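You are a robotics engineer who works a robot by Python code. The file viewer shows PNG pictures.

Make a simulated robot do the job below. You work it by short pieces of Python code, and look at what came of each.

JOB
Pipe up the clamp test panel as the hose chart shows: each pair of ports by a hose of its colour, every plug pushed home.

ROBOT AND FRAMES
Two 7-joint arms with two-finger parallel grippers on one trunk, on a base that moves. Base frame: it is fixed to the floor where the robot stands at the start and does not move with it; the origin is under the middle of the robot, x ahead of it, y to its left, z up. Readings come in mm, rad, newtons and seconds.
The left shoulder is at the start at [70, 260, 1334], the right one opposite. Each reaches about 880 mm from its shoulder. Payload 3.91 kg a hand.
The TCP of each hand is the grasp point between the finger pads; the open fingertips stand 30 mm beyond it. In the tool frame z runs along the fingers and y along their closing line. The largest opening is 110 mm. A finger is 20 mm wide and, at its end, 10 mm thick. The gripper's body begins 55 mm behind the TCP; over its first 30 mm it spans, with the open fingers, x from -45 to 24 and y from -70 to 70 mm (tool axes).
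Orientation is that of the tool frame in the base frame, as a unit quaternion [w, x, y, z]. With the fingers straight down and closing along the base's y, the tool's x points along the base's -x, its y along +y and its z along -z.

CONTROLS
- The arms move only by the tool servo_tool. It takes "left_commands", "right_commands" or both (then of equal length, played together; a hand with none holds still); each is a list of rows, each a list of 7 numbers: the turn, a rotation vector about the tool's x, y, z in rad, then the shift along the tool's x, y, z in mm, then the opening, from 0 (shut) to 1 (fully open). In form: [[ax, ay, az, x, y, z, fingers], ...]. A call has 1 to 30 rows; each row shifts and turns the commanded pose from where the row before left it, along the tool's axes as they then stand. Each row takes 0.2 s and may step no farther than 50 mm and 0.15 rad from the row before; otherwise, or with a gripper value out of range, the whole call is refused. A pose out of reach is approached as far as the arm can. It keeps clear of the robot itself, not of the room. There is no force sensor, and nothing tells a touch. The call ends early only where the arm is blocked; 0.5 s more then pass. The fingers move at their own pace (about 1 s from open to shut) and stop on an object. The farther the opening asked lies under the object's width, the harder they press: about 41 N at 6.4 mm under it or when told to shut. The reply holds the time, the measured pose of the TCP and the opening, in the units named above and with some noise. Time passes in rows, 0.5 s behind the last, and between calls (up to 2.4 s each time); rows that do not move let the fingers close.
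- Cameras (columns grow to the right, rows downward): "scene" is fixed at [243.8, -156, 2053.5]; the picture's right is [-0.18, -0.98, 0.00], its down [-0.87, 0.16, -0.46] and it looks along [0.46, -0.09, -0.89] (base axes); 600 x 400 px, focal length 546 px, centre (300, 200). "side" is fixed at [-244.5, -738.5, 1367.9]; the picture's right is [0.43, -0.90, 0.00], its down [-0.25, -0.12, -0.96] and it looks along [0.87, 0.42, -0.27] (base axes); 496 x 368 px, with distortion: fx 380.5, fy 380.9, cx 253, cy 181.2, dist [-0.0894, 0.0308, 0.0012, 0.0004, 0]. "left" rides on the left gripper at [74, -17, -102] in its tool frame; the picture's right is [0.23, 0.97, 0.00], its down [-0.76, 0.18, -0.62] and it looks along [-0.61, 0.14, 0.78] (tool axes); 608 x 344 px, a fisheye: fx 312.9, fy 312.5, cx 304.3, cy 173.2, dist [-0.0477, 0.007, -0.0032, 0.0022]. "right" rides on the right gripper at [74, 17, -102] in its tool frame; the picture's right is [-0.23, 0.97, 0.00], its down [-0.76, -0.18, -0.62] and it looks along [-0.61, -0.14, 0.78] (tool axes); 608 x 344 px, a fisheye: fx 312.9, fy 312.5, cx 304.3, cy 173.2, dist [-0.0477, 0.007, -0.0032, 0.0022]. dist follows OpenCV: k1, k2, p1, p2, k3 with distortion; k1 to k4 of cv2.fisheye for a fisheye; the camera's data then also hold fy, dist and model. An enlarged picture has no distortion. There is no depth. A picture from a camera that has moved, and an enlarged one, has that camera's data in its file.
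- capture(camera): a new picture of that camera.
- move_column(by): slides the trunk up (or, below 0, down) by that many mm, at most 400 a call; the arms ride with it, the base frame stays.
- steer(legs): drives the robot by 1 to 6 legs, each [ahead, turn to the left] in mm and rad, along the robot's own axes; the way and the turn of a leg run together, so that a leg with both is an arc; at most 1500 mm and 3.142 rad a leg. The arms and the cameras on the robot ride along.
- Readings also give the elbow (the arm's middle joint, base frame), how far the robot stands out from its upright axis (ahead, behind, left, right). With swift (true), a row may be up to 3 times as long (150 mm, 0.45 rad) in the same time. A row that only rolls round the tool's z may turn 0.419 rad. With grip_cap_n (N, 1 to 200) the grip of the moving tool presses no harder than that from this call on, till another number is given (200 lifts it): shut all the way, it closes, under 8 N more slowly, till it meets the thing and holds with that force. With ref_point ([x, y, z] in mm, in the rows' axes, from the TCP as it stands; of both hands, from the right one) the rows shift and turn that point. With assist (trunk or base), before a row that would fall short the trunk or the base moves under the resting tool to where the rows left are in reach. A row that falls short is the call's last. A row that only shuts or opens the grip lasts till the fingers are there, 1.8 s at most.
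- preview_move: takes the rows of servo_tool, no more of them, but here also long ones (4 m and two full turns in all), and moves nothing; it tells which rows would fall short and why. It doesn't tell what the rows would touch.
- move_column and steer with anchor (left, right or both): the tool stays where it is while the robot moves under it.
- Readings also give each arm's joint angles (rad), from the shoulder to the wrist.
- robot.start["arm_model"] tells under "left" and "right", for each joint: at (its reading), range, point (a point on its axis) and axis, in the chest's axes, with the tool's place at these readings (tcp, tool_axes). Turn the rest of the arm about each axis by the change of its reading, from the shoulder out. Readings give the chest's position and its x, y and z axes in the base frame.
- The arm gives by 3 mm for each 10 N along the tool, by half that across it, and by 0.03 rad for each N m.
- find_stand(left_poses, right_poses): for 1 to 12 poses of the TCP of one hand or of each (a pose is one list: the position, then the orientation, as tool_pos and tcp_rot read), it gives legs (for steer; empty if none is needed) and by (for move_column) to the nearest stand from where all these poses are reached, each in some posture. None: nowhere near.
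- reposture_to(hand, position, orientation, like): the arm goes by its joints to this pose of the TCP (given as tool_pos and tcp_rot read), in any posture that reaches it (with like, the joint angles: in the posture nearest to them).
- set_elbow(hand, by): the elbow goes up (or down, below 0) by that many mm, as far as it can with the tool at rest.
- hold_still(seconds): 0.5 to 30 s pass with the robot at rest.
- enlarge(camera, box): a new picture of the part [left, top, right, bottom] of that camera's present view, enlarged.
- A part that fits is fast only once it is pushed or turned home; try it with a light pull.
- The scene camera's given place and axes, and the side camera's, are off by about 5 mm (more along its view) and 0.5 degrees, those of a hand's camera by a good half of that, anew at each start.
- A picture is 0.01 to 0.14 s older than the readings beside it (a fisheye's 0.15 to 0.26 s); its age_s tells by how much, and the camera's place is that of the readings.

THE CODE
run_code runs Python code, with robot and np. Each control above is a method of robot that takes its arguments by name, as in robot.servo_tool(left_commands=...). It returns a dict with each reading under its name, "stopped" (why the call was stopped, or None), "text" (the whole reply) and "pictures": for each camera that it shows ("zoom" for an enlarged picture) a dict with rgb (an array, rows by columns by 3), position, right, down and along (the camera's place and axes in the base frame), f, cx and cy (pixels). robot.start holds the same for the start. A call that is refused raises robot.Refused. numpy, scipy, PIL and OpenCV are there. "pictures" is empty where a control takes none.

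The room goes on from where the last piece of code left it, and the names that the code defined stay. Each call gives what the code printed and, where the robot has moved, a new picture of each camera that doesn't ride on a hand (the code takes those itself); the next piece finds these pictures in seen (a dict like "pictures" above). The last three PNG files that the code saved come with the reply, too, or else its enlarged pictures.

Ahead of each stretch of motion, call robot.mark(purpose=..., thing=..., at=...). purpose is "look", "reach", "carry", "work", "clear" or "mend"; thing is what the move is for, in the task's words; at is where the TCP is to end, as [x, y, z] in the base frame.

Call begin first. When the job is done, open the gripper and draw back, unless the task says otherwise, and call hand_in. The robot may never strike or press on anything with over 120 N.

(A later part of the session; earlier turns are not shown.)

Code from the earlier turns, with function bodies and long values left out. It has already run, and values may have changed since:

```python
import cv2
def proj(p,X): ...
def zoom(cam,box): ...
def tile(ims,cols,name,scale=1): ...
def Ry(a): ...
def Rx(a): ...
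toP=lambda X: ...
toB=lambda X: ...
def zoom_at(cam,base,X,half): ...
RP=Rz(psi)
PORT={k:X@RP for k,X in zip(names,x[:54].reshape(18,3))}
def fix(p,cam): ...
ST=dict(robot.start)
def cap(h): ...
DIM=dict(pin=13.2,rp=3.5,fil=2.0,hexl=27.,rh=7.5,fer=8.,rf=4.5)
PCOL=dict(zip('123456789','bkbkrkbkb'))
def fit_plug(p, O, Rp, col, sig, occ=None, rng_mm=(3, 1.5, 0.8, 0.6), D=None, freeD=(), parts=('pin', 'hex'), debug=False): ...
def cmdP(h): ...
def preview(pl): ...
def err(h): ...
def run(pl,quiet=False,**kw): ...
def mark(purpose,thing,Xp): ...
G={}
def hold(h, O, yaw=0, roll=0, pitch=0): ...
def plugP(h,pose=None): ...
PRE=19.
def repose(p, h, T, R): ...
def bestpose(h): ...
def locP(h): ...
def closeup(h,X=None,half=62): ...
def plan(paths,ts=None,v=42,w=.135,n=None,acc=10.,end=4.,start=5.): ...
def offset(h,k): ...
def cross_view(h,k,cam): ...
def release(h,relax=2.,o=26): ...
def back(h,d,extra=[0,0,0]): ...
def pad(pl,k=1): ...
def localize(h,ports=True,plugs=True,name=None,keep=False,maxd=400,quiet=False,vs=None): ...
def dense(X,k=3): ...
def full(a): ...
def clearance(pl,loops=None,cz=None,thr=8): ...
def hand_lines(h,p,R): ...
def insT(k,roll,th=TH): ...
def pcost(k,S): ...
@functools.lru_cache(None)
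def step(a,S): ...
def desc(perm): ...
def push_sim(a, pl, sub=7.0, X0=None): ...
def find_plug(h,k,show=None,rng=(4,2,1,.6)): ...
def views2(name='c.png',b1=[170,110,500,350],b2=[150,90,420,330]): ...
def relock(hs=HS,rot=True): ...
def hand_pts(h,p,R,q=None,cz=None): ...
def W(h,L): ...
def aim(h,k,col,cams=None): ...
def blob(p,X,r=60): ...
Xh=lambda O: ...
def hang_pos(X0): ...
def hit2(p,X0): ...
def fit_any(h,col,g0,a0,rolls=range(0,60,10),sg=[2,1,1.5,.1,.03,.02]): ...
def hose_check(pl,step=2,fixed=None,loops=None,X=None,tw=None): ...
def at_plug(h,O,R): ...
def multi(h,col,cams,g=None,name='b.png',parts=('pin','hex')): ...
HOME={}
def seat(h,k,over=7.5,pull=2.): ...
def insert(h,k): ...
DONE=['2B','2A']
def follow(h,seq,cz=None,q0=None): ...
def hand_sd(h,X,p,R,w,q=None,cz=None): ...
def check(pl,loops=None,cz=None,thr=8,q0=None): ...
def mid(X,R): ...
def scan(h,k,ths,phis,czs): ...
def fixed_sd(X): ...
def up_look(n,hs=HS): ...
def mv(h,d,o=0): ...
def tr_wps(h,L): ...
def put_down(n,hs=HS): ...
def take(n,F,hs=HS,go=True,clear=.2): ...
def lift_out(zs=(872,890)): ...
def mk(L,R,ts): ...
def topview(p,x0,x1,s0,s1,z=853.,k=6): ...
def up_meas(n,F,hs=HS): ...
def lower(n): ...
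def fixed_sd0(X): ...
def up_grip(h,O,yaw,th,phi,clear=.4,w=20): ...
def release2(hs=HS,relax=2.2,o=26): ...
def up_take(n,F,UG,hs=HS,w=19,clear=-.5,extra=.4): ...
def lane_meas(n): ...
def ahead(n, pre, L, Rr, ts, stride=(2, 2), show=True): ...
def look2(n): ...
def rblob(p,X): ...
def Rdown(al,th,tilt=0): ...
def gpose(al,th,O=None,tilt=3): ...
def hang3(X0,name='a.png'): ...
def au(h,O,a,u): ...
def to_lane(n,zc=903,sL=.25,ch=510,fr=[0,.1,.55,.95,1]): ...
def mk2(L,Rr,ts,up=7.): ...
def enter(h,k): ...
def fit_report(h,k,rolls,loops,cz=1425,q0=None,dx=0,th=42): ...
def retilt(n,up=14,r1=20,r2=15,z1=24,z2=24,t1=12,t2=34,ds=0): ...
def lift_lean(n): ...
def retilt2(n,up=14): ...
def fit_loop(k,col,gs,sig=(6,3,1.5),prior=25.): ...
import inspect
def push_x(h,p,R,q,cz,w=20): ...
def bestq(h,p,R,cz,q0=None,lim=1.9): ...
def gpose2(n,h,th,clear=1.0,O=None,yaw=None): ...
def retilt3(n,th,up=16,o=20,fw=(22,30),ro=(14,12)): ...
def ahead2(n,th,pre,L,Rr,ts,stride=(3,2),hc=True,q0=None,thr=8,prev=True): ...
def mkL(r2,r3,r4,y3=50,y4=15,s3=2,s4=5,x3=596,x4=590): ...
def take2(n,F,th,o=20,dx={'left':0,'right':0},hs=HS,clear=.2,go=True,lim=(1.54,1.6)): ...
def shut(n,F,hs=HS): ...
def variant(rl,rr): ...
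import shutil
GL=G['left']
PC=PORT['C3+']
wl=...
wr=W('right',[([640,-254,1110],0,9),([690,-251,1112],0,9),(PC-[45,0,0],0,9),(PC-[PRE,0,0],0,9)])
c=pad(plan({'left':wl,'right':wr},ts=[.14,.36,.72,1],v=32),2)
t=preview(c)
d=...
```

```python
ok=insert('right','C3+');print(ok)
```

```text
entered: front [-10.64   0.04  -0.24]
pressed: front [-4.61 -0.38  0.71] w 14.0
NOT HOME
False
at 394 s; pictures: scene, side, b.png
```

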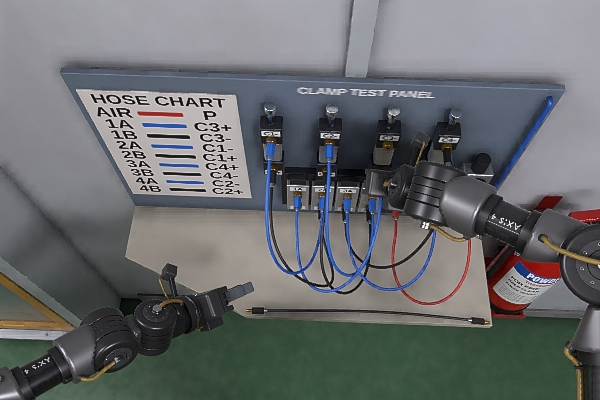

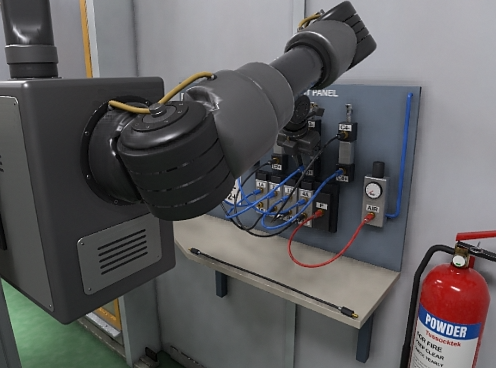

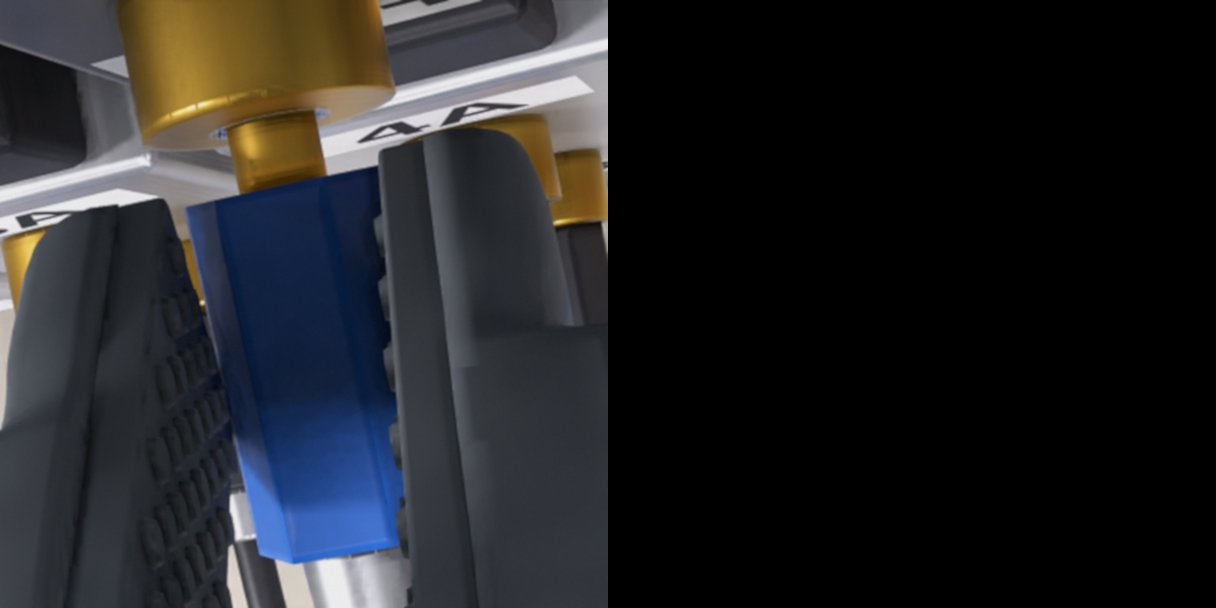

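```python
print(np.round(err('right'),2),ST['right_joint angles'],ST['right_elbow'],ST['chest position'])
p,R=locP('right');q=np.array(ST['right_joint angles'])
f=fixed_sd(hand_pts('right',p,R,q));i=np.argsort(np.delete(f,range(38,50)))[:3];print(np.sort(np.delete(f,range(38,50)))[:3],i)
tile([zoom('scene',[350,110,470,190])['rgb'],zoom('side',[260,90,360,170])['rgb'],cap('right')['rgb']],2,'a.png',1.4)
```

```text
[-11.48   0.28   1.42   0.18   1.53   0.3 ] [1.99, 0.122, -2.093, 1.381, -0.902, -0.042, -0.168] [422.9, -573.1, 1419.7] [49.7, -227.4, 1277.4]
[30.112 30.468 32.509] [38 40 42]
at 394 s; pictures: a.png
```

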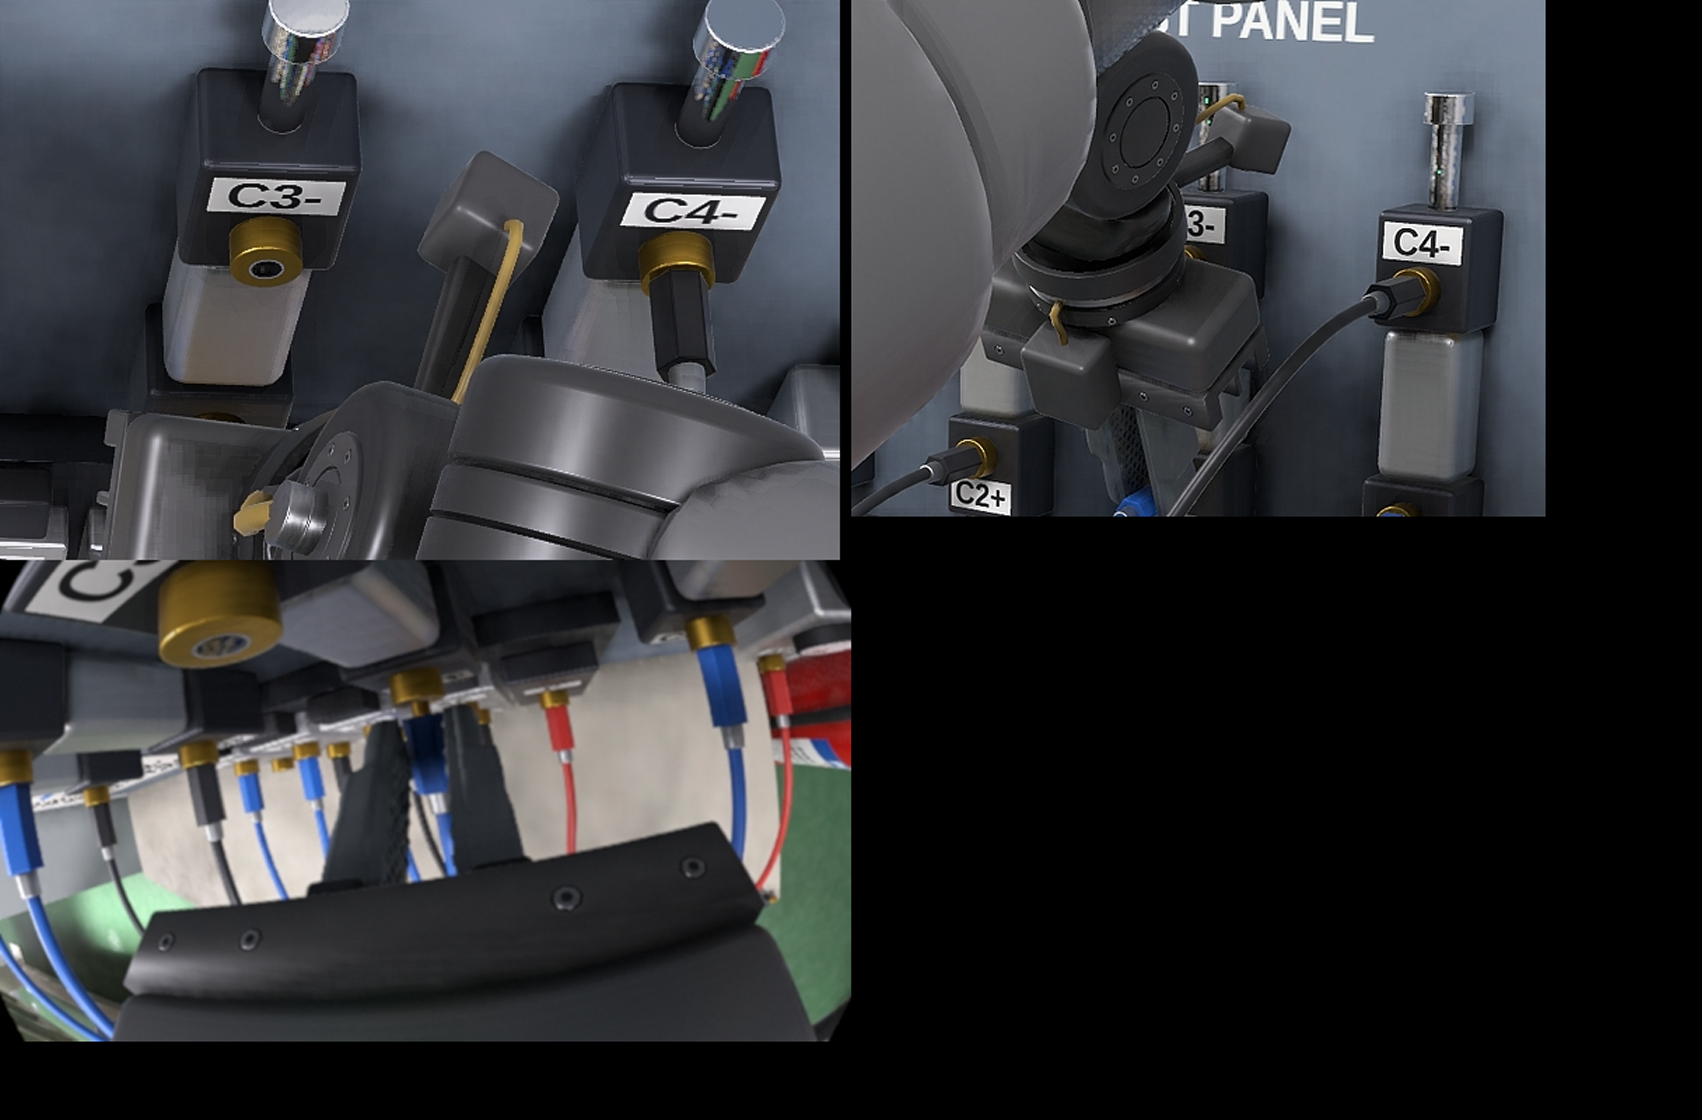

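```python
h='right';k='C3+'
home,Rc=HOME[h];O=home+Rc@G[h][0]
def pushpose(x,pitch,dz=0,dy=0):
    Rn=Ry(np.radians(pitch))@Rc;return (O+[x,dy,dz]-Rn@G[h][0],Rn,0)
print(np.round(Ry(.1)@[1,0,0],2))
mark('work','plug into port C3+',home)
run({h:[pushpose(7.5,-1.2,-.8),pushpose(10,-1.4,-1.2),pushpose(10,-1.4,-1.2),pushpose(10,-1.4,-1.2)]})
localize(h);d1,a=offset(h,k);tile([closeup(h,half=45)['rgb']],1,'b.png')
print(ST['robot x, y, heading'])
```

```text
[ 1.   0.  -0.1]
right rows 4 t 395.0 err [-13.53  -0.05   2.65   0.14   1.87   0.31] w 14.0 q [ 1.99  0.12 -2.09  1.39 -0.9  -0.07 -0.16] chest z 1278.9
right seen C3-:0.1 
   loc-reading [-0.05 -0.58 -0.47] loc-cam [ 0.2  -0.29  0.19] loc-cmd [-13.57  -0.66   2.19] [0.01 1.8  0.34] sd [0.3  0.3  0.38]
   right front-port [-3.72 -0.6   0.63] tip [ 9.18 -0.52  0.54] axis deg (y,z) [ 0.3 -0.4]
[55.5, -227.9, -0.173]
at 395 s; pictures: scene, side, b.png
```

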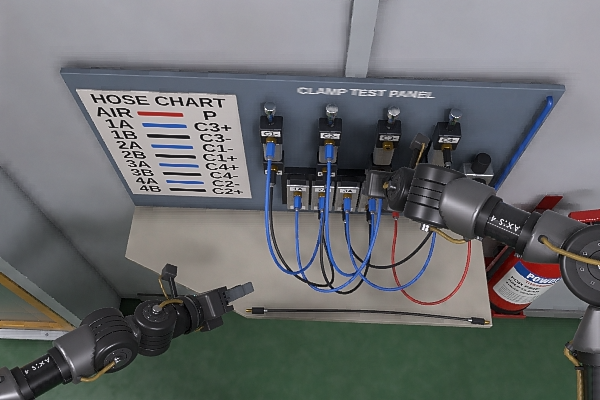

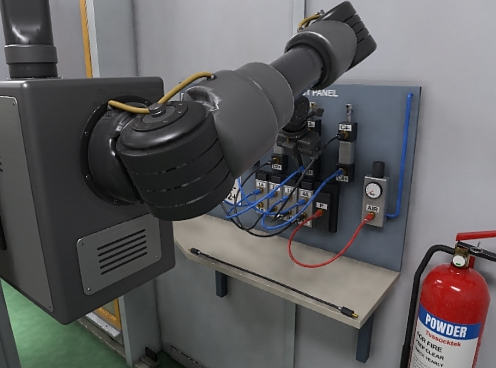

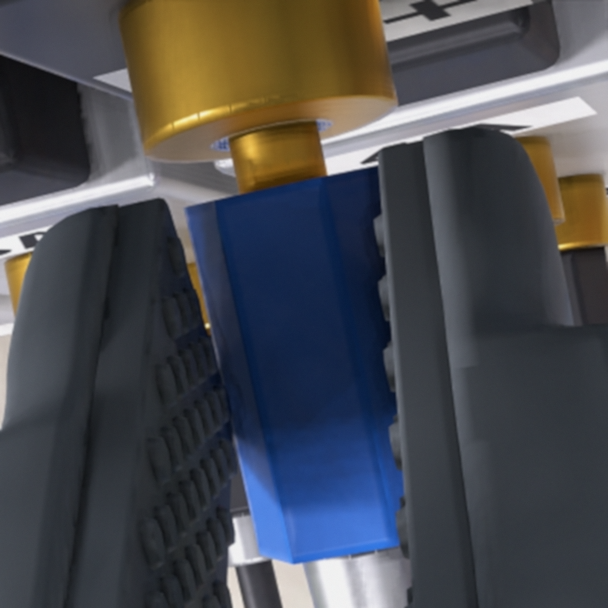

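```python
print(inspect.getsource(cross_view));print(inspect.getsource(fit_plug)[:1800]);print(DIM)
bs=cap('side')
z=fix(zoom_at('side',bs,toB(PORT['C3+']-[20,0,0]),14),'side');im=cv2.resize(z['rgb'],None,fx=2,fy=2,interpolation=cv2.INTER_CUBIC)
im=np.clip(255*(im/255.)**.7,0,255).astype(np.uint8)
O_,a_=plugP('right',locP('right'))
for t_ in (0,-27,-35,-45):
    u,v=proj(z,toB(O_+t_*a_))[0];cv2.circle(im,(int(2*u),int(2*v)),3,(0,255,0),-1)
z2=fix(zoom_at('side',bs,toB(PORT['C2+']-[20,0,0]),14),'side');im2=cv2.resize(z2['rgb'],None,fx=2,fy=2,interpolation=cv2.INTER_CUBIC);im2=np.clip(255*(im2/255.)**.7,0,255).astype(np.uint8)
for t_ in (0,-27,-35,-45):
    u,v=proj(z2,toB(PORT['C2+']+[t_,0,0]))[0];cv2.circle(im2,(int(2*u),int(2*v)),3,(0,255,0),-1)
tile([im,im2],2,'a.png',.8)
```

```text
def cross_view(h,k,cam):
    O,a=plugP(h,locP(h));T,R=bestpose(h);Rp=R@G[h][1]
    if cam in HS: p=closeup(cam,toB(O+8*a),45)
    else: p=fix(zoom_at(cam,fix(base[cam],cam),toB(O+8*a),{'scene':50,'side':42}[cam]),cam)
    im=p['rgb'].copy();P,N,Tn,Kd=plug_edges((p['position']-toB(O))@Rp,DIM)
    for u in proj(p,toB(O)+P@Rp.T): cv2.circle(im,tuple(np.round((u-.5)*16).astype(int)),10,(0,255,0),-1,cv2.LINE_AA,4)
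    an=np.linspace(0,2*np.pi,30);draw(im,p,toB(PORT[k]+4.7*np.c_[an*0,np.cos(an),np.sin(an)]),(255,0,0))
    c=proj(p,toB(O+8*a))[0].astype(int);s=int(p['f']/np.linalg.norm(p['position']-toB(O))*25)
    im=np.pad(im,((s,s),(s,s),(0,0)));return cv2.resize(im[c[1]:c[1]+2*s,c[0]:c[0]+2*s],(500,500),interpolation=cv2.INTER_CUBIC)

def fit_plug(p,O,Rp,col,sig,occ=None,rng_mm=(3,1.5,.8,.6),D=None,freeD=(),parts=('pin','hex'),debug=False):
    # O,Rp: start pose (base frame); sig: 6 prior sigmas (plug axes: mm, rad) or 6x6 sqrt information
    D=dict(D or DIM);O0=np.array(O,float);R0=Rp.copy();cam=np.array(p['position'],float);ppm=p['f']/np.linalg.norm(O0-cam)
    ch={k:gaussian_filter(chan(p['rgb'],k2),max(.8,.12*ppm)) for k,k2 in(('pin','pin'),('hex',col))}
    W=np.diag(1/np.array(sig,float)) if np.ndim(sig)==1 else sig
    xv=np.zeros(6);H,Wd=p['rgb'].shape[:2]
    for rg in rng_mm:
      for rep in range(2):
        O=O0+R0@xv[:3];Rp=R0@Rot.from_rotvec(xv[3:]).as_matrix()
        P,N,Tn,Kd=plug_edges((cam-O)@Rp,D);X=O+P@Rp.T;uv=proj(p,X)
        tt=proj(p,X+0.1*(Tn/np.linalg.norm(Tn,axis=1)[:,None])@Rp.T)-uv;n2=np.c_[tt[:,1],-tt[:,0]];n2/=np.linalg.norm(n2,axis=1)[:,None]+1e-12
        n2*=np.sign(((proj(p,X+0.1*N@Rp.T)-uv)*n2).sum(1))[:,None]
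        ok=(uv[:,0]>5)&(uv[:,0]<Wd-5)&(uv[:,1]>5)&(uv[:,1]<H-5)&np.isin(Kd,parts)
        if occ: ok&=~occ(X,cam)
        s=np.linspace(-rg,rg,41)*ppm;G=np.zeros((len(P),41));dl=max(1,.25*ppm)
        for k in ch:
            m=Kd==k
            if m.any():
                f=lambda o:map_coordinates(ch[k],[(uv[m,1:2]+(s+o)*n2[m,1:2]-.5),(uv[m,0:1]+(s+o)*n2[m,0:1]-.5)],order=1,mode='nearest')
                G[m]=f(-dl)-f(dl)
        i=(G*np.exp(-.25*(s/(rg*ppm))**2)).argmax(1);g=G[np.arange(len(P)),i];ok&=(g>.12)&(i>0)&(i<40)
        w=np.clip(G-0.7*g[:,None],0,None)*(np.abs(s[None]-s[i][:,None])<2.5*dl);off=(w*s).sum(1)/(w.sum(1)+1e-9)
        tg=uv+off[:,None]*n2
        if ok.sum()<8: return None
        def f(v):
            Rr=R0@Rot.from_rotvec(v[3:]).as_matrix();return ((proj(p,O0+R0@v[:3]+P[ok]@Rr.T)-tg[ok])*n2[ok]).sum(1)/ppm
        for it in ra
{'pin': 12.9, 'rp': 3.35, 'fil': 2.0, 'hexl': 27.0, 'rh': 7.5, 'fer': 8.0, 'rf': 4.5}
at 395 s; pictures: a.png
```

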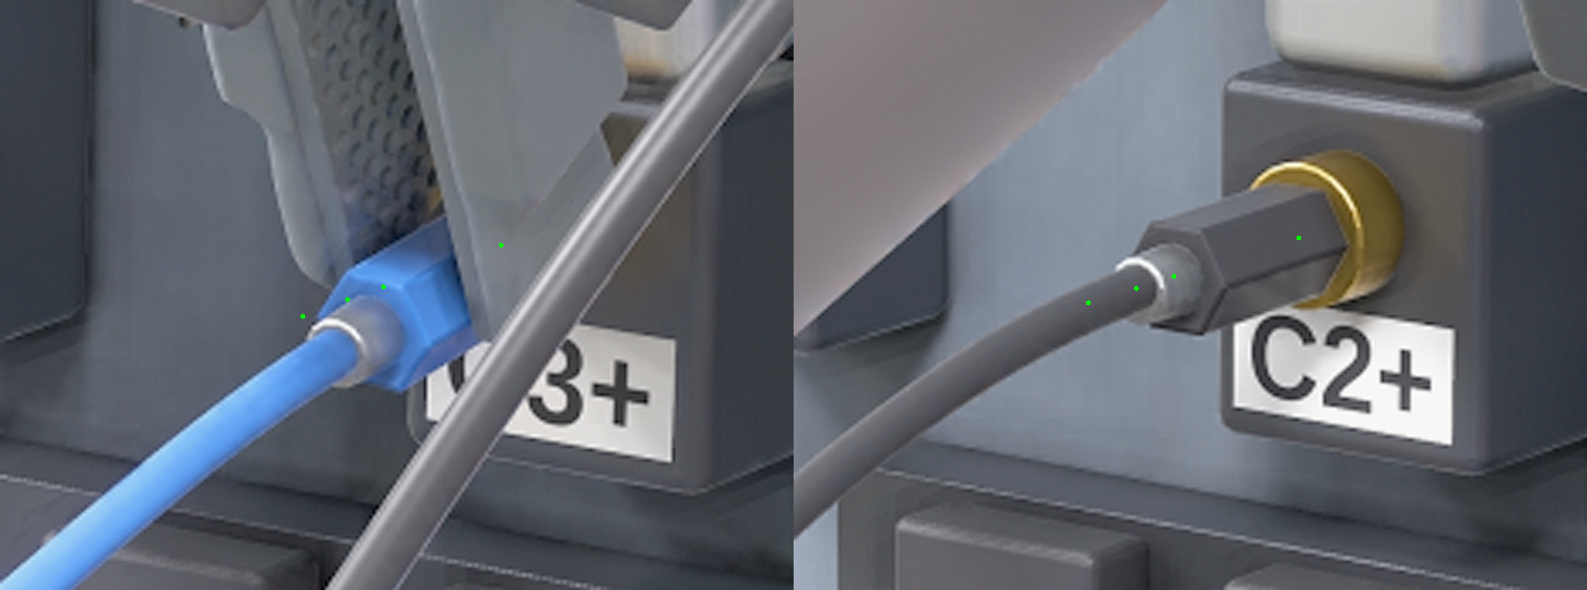

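```python
Cp=PORT[k]+[3,0,0]
def rotpose(x,pitch,roll=0,dz=0,dy=0):
    # 'home' pose shifted by x along the port, turned about a point in the port
    Rr_=Ry(np.radians(pitch))@Rx(np.radians(roll));p=home+[min(x,0),0,0];C=np.array([Cp[0],O[1],O[2]])
    return (C+Rr_@(p-C)+[max(x,0),dy,dz],Rr_@Rc,0)
for pitch in (5,7,9):
    for roll in (0,4,8):
        p,R,_=rotpose(0,pitch,roll);M,Q=follow('right',[(p,R,0)]*2);f=np.delete(fixed_sd(hand_pts('right',p,R,Q[-1])),range(38,50))
        l=sorted([(round(min(d.min() for d in hand_sd('right',full(a),p,R,14,Q[-1]).values())-3),a) for a in DONE])[:2]
        print(pitch,roll,'fix',round(f.min()),f.argmin(),'m',round(M[-1],2),l,np.round(p+R@[80,18,-108]))
```

```text
5 0 fix 19 42 m 0.49 [(31, '3B'), (60, '4A')] [ 822. -288. 1267.]
5 4 fix 24 42 m 0.53 [(24, '3B'), (63, '3A')] [ 822. -299. 1264.]
5 8 fix 21 39 m 0.57 [(17, '3B'), (58, '3A')] [ 822. -309. 1260.]
7 0 fix 13 42 m 0.48 [(31, '3B'), (59, '4A')] [ 828. -288. 1268.]
7 4 fix 20 42 m 0.52 [(25, '3B'), (64, '4A')] [ 828. -299. 1264.]
7 8 fix 16 39 m 0.56 [(18, '3B'), (60, '3A')] [ 827. -309. 1260.]
9 0 fix 8 42 m 0.47 [(32, '3B'), (59, '4A')] [ 833. -288. 1268.]
9 4 fix 17 42 m 0.5 [(26, '3B'), (63, '4A')] [ 833. -299. 1264.]
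9 8 fix 12 39 m 0.54 [(18, '3B'), (61, '3A')] [ 832. -309. 1260.]
at 395 s; pictures: none, as the robot has not moved
```

```python
def sideview(k,h=None,name=None,half=14):
    z=fix(zoom_at('side',cap('side'),toB(PORT[k]-[20,0,0]),half),'side');im=cv2.resize(z['rgb'],None,fx=2,fy=2,interpolation=cv2.INTER_CUBIC);im=np.clip(255*(im/255.)**.7,0,255).astype(np.uint8)
    x0=0 if h is None else plugP(h,locP(h))[0][0]-PORT[k][0]
    for t_ in (0,-27,-35,-45):
        u,v=proj(z,toB(PORT[k]+[t_+x0,0,0]))[0];cv2.circle(im,(int(2*u),int(2*v)),3,(0,255,0),-1)
    return im
pl={h:[rotpose(3,0),rotpose(-1.5,2,1),rotpose(-1.5,5.5,3),rotpose(-1.5,8,4),rotpose(-1.5,8,4)]}
t=preview(pl);print(t)
if t.startswith('every'):
    run(pl);localize(h);d1,a=offset(h,k)
    tile([sideview(k,h),closeup(h,half=45)['rgb']],2,'b.png',.8)
```

```text
every row is in reach
right rows 5 t 396.4 err [-1.62  0.01  2.08  0.42  0.2   0.14] w 13.9 q [ 1.98  0.14 -2.06  1.29 -0.91  0.12 -0.2 ] chest z 1279.1
right seen  
   loc-reading [ 0.06 -0.34  0.06] loc-cam [-0.06  0.34 -0.06] loc-cmd [-1.6  -0.37  2.12] [0.37 0.34 0.05] sd [0.7  0.7  0.45]
   right front-port [-3.1  -0.32  2.69] tip [ 9.66 -0.3   0.81] axis deg (y,z) [ 0.1 -8.3]
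at 396 s; pictures: scene, side, b.png
```

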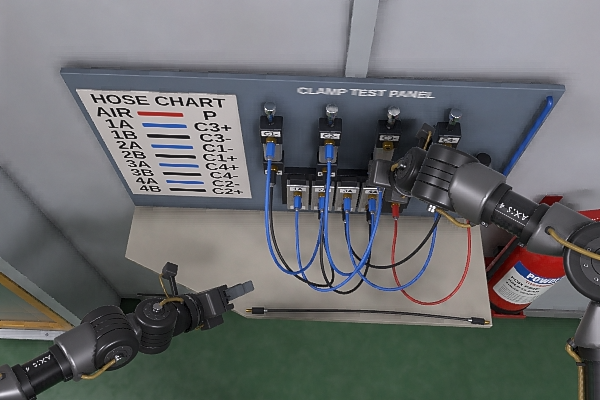

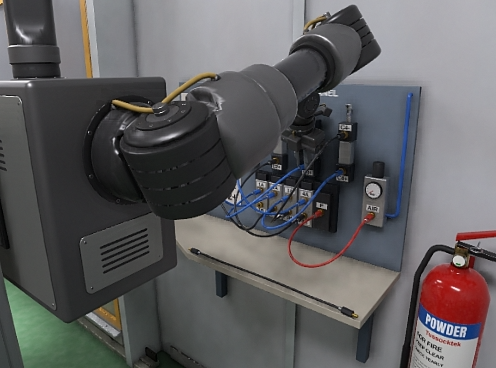

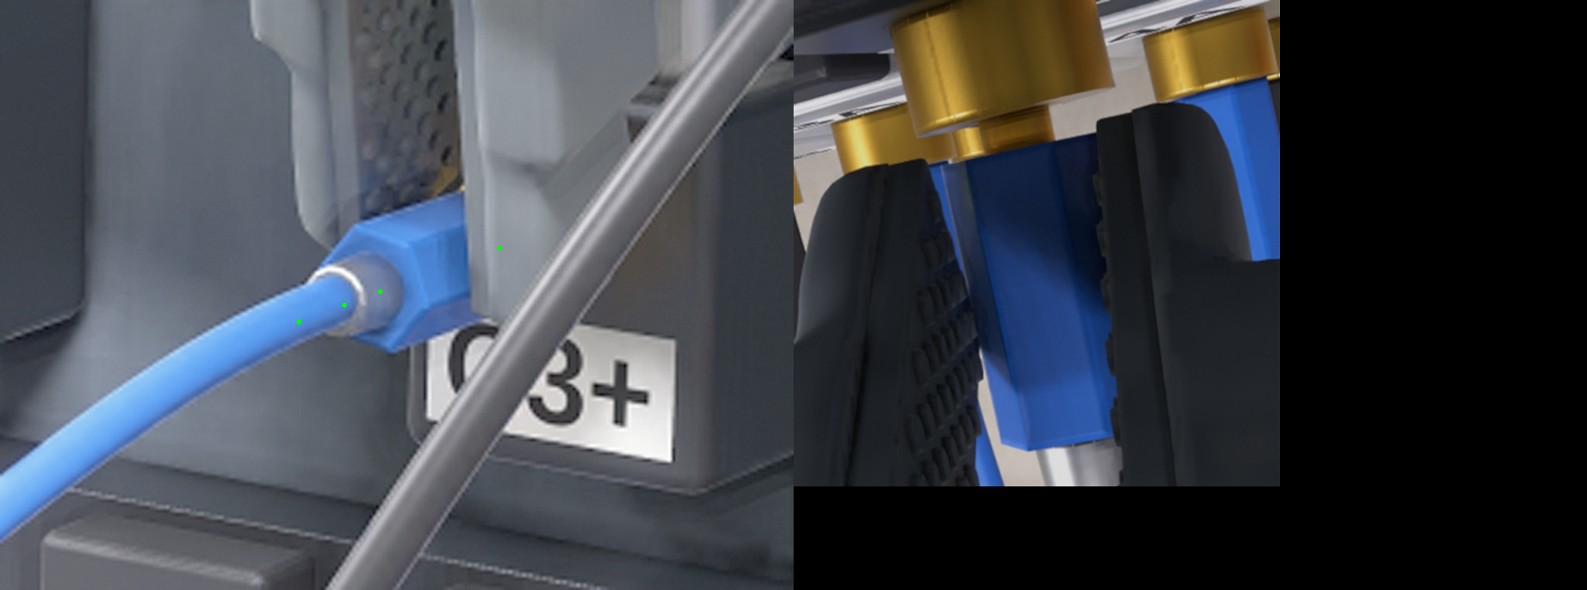

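```python
mark('work','plug into port C3+',rotpose(0,8,4,1.5)[0])
run({h:[rotpose(x_,8,4,1.5) for x_ in (2,5,7.5,7.5,7.5)]});localize(h);d1,a=offset(h,k)
ims=[sideview(k),closeup(h,half=45)['rgb']];tile(ims,2,'b.png',.8)
```

```text
right rows 5 t 397.5 err [-8.42  0.19 -0.44  0.23  1.36  0.13] w 14.0 q [ 1.97  0.13 -2.06  1.24 -0.92  0.16 -0.22] chest z 1277.8
right seen  
   loc-reading [0.15 0.29 0.19] loc-cam [-0.15 -0.29 -0.19] loc-cmd [-8.27  0.46 -0.26] [0.12 1.34 0.22] sd [0.7  0.7  0.45]
   right front-port [-0.9   0.52  1.41] tip [11.83  0.57 -0.68] axis deg (y,z) [ 0.2 -9.3]
at 398 s; pictures: scene, side, b.png
```

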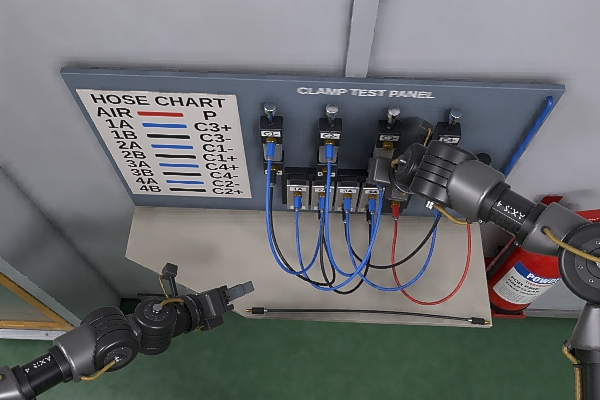

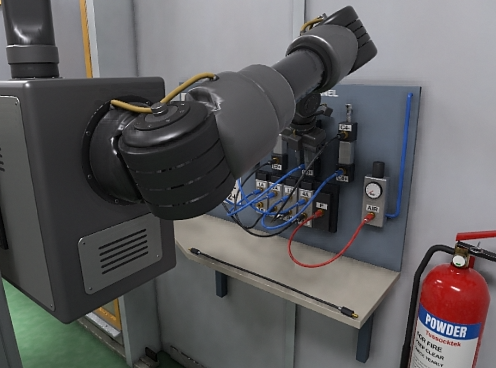

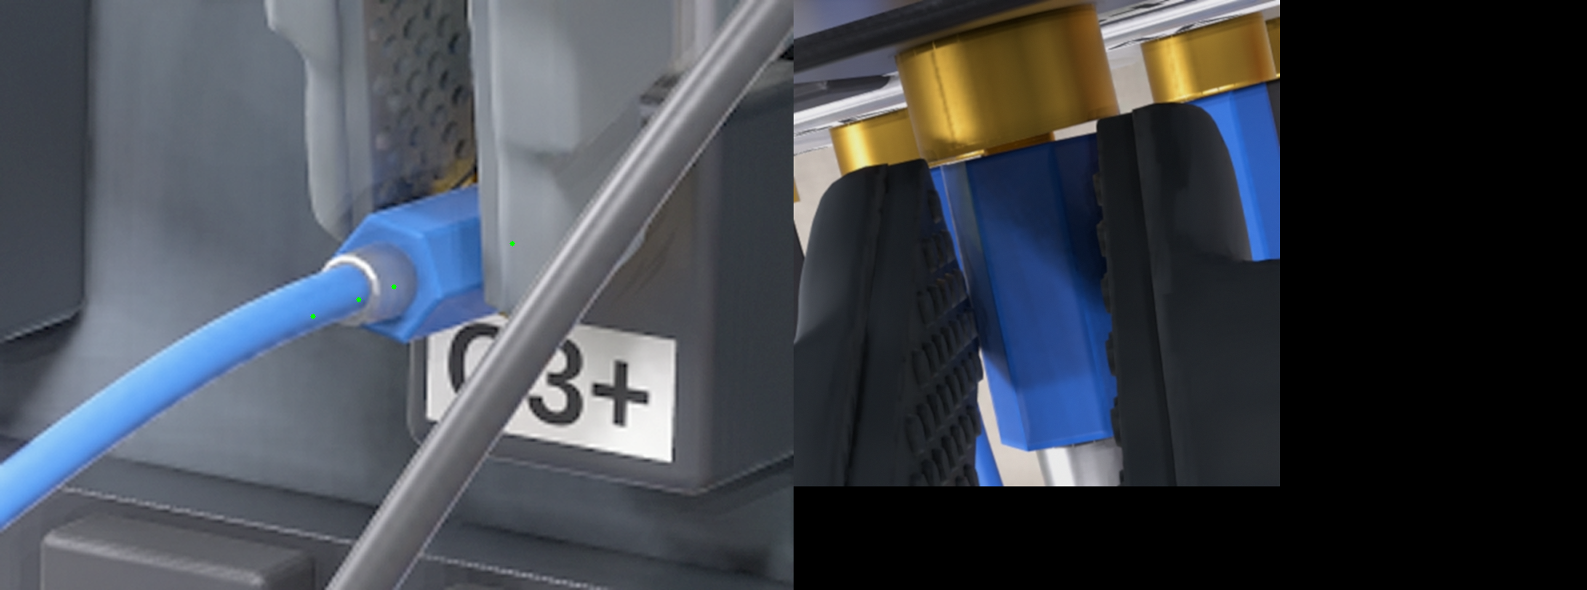

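```python
pa_=locP(h)[0].copy()
run({h:[rotpose(x_,8,4,1.5) for x_ in (2.5,-2.6,-2.6,-2.6)]});localize(h);d2,a=offset(h,k)
ims=[sideview(k),closeup(h,half=30)['rgb']];tile(ims,2,'b.png',.8);print(np.round(locP(h)[0]-pa_,2))
```

```text
right rows 4 t 398.4 err [ 1.67  0.2  -1.03  0.36 -0.04 -0.03] w 14.0 q [ 1.98  0.14 -2.05  1.3  -0.92  0.11 -0.2 ] chest z 1278.9
right seen  
   loc-reading [ 0.27 -0.28  0.35] loc-cam [-0.27  0.28 -0.35] loc-cmd [ 1.86 -0.04 -0.71] [0.43 0.15 0.02] sd [0.7  0.7  0.45]
   right front-port [-0.7   0.01  1.55] tip [12.07  0.02 -0.27] axis deg (y,z) [ 0.1 -8.1]
[-0.39 -0.58 -0.33]
at 398 s; pictures: scene, side, b.png
```

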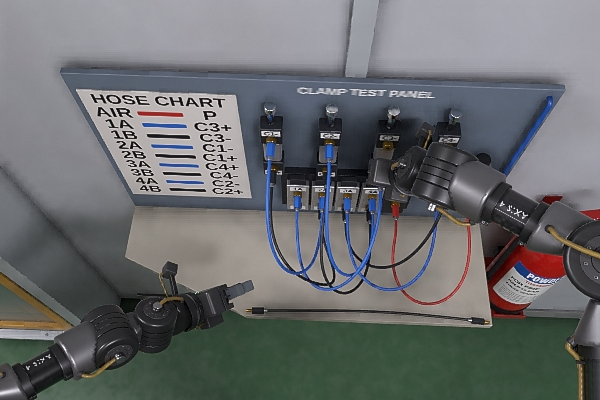

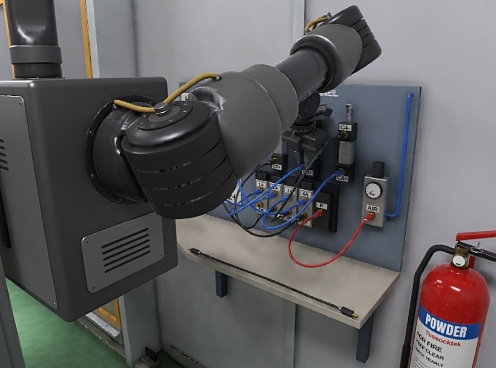

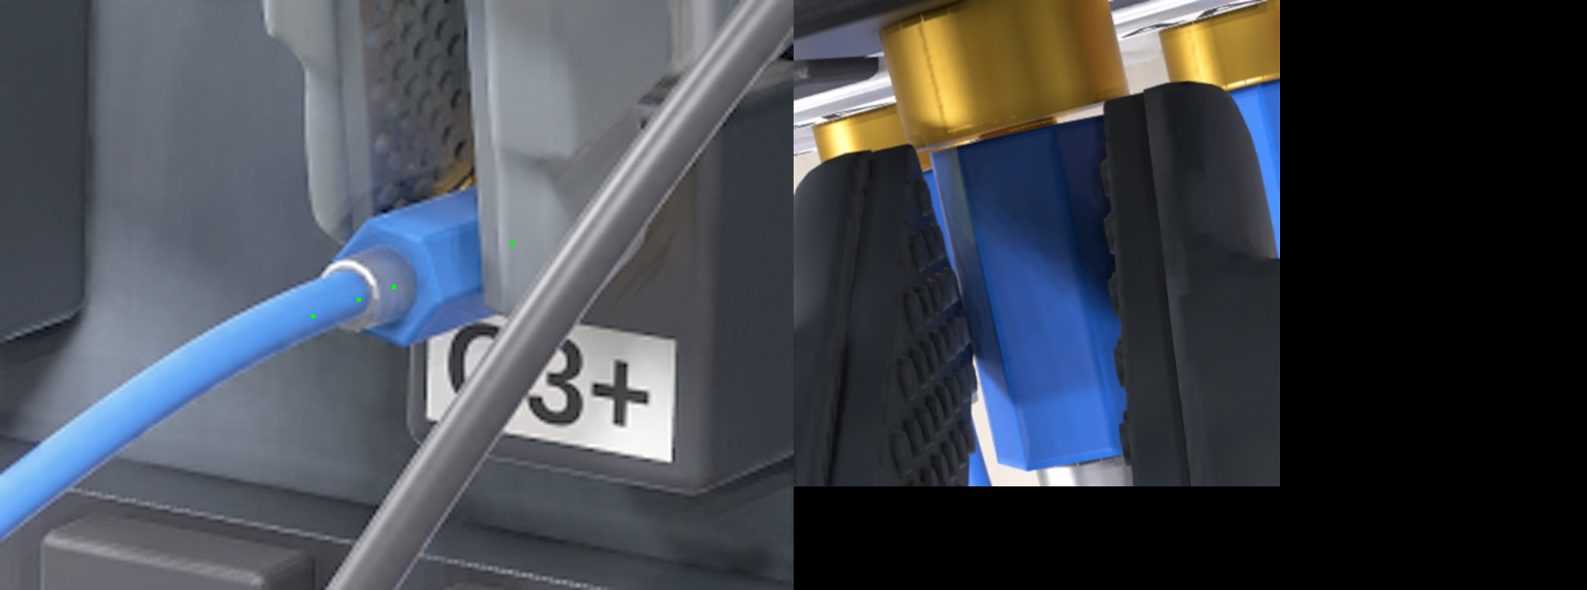

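```python
p_,R_,_=rotpose(-.9,8,4,.8)
run({h:[(p_,R_,0),(p_,R_,21)]});localize(h)
ims=[sideview(k),closeup(h,half=30)['rgb']];tile(ims,2,'b.png',.8)
```

```text
right rows 2 t 399.3 err [ 0.99 -1.68  0.03 -0.13  0.16  0.  ] w 21.3 q [ 1.97  0.14 -2.06  1.29 -0.92  0.11 -0.2 ] chest z 1278.0
right seen  
   loc-reading [-0.6   0.2  -0.43] loc-cam [ 0.6  -0.2   0.43] loc-cmd [ 0.38 -1.48 -0.4 ] [-0.18  0.19  0.07] sd [0.7  0.7  0.45]
at 399 s; pictures: scene, side, b.png
```

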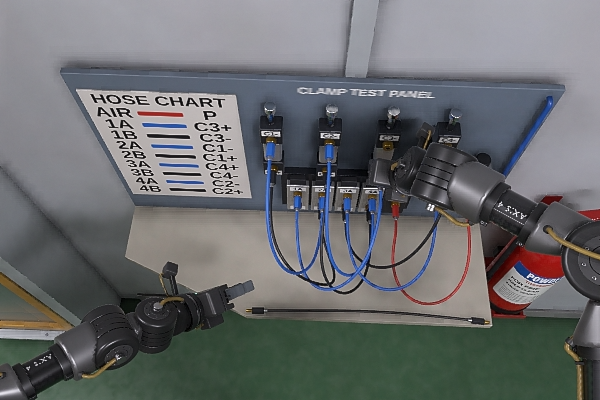

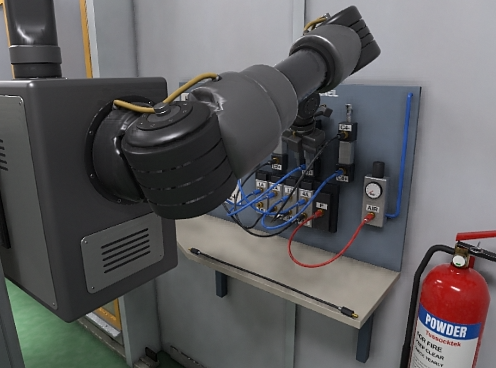

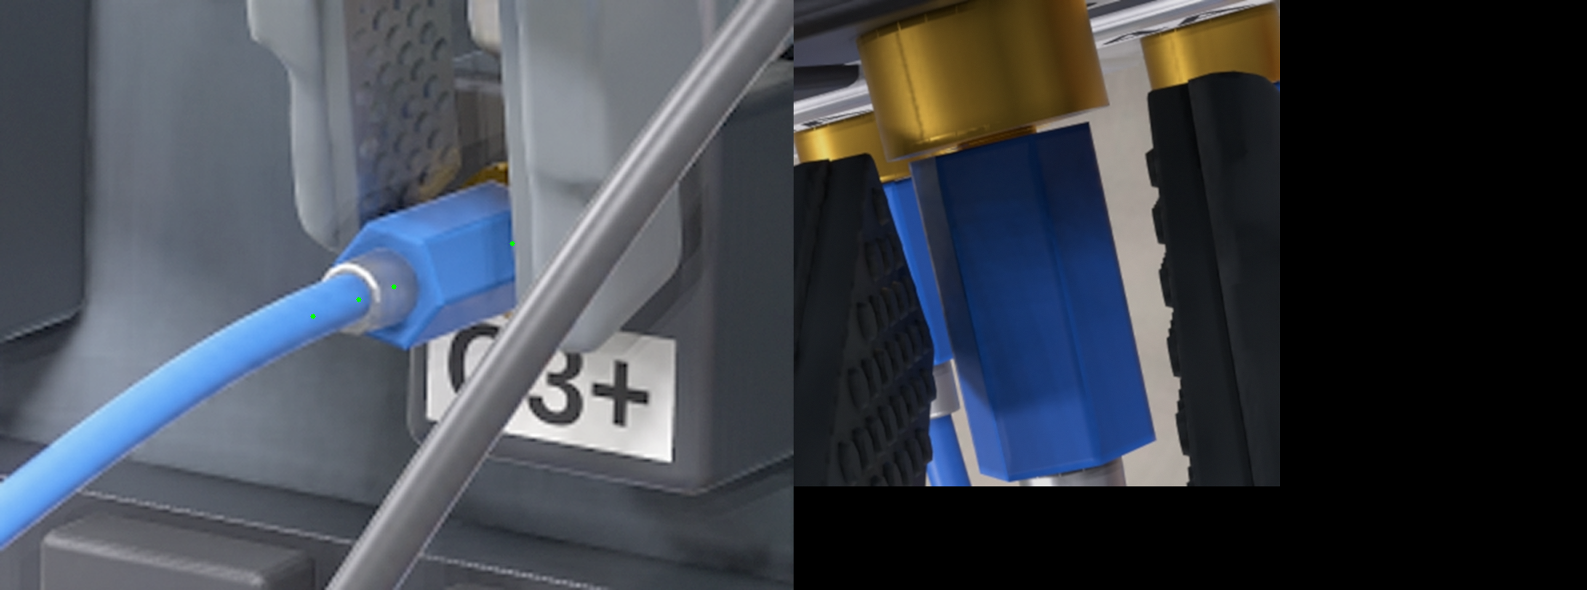

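```python
def edge_views(h,ks,name='a.png',cols=5):
    T,R=bestpose(h);b=repose(cap(h),h,T,R);ims=[];print('cam',np.round(toP(b['position']),1))
    for k_ in ks:
        X=toB(PORT[k_]-[4,0,0]);dist=np.linalg.norm(X-b['position'])
        if (X-b['position'])@np.array(b['along'])<20: continue
        z=zoom_at(h,b,X,max(16,16*313/dist))
        if z is None: continue
        z=repose(z,h,T,R);c=toP(b['position']);d=PORT[k_]-c;d/=np.linalg.norm(d);ex=np.array([1.,0,0]);ey=np.cross(d,ex);ey/=np.linalg.norm(ey);ex=np.cross(ey,d)
        a_=np.arange(-14,14,.08);b_=np.arange(12,-16,-.08);Xg=PORT[k_]+b_[:,None,None]*ex+a_[None,:,None]*ey
        uv=proj(z,Xg.reshape(-1,3)@RP.T).reshape(len(b_),len(a_),2).astype(np.float32)-.5
        im=cv2.remap(z['rgb'],uv[...,0],uv[...,1],cv2.INTER_CUBIC);im=np.clip(255*(im/255.)**.7,0,255).astype(np.uint8)
        cv2.putText(im,'%s %.1fdeg'%(k_,np.degrees(np.arcsin(d[0]))),(5,20),0,.7,(0,255,0),2);ims.append(im)
    tile(ims,cols,name)
edge_views('right',['C3+','C2+','C4+','C1+','P','4A','3A','2A','1A','AIR','4B','3B','2B','C2-','C4-'])
```

```text
cam [ 827.6 -296.1 1255.9]
at 399 s; pictures: a.png
```

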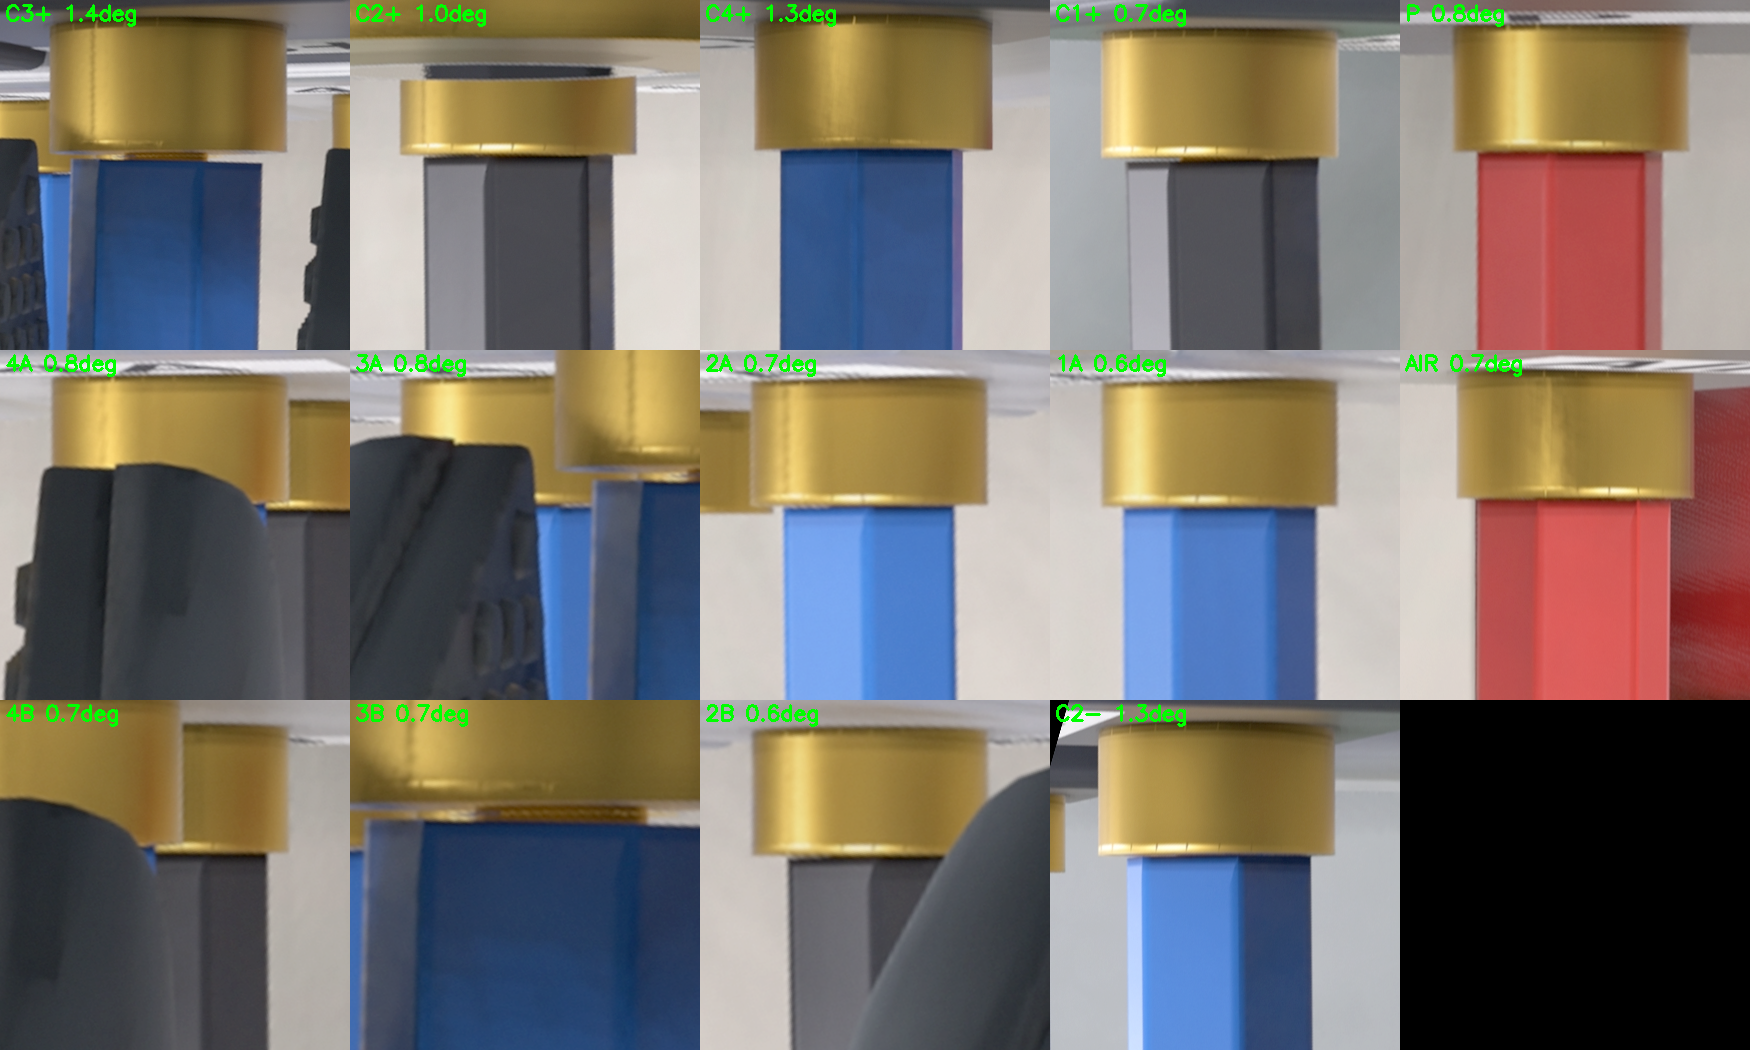

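```python
mark('work','plug into port C3+',rotpose(-4,8,4,.8)[0])
p_,R_,_=rotpose(0,8,4,.6,1.2);pb=p_+[-4.8,0,0]
run({h:[(pb,R_,21),(pb,R_,0),(pb,R_,0)]},quiet=True);print(ST['right_gripper_width'],np.round(err(h),1))
ims=[closeup(h,half=30)['rgb']]
if ST['right_gripper_width']>12:
    run({h:[(pb+[x_,0,0],R_,0) for x_ in (3,6,8.5,8.5,8.5)]})
    ims.append(closeup(h,half=30)['rgb'])
    run({h:[(pb+[x_,0,0],R_,0) for x_ in (3,-1.5,-1.5,-1.5)]})
    ims.append(closeup(h,half=30)['rgb'])
tile(ims,3,'b.png',.9)
```

```text
13.6 [ 0.6 -1.5  0.8 -0.1  0.1 -0. ]
right rows 5 t 401.3 err [-7.65 -2.13  1.35 -0.29  1.2   0.35] w 13.6 q [ 1.97  0.13 -2.06  1.26 -0.93  0.14 -0.22] chest z 1279.0
right rows 4 t 402.2 err [ 1.58 -2.21  0.23 -0.1  -0.19 -0.04] w 13.6 q [ 1.98  0.14 -2.05  1.31 -0.92  0.09 -0.19] chest z 1278.5
at 402 s; pictures: scene, side, b.png
```

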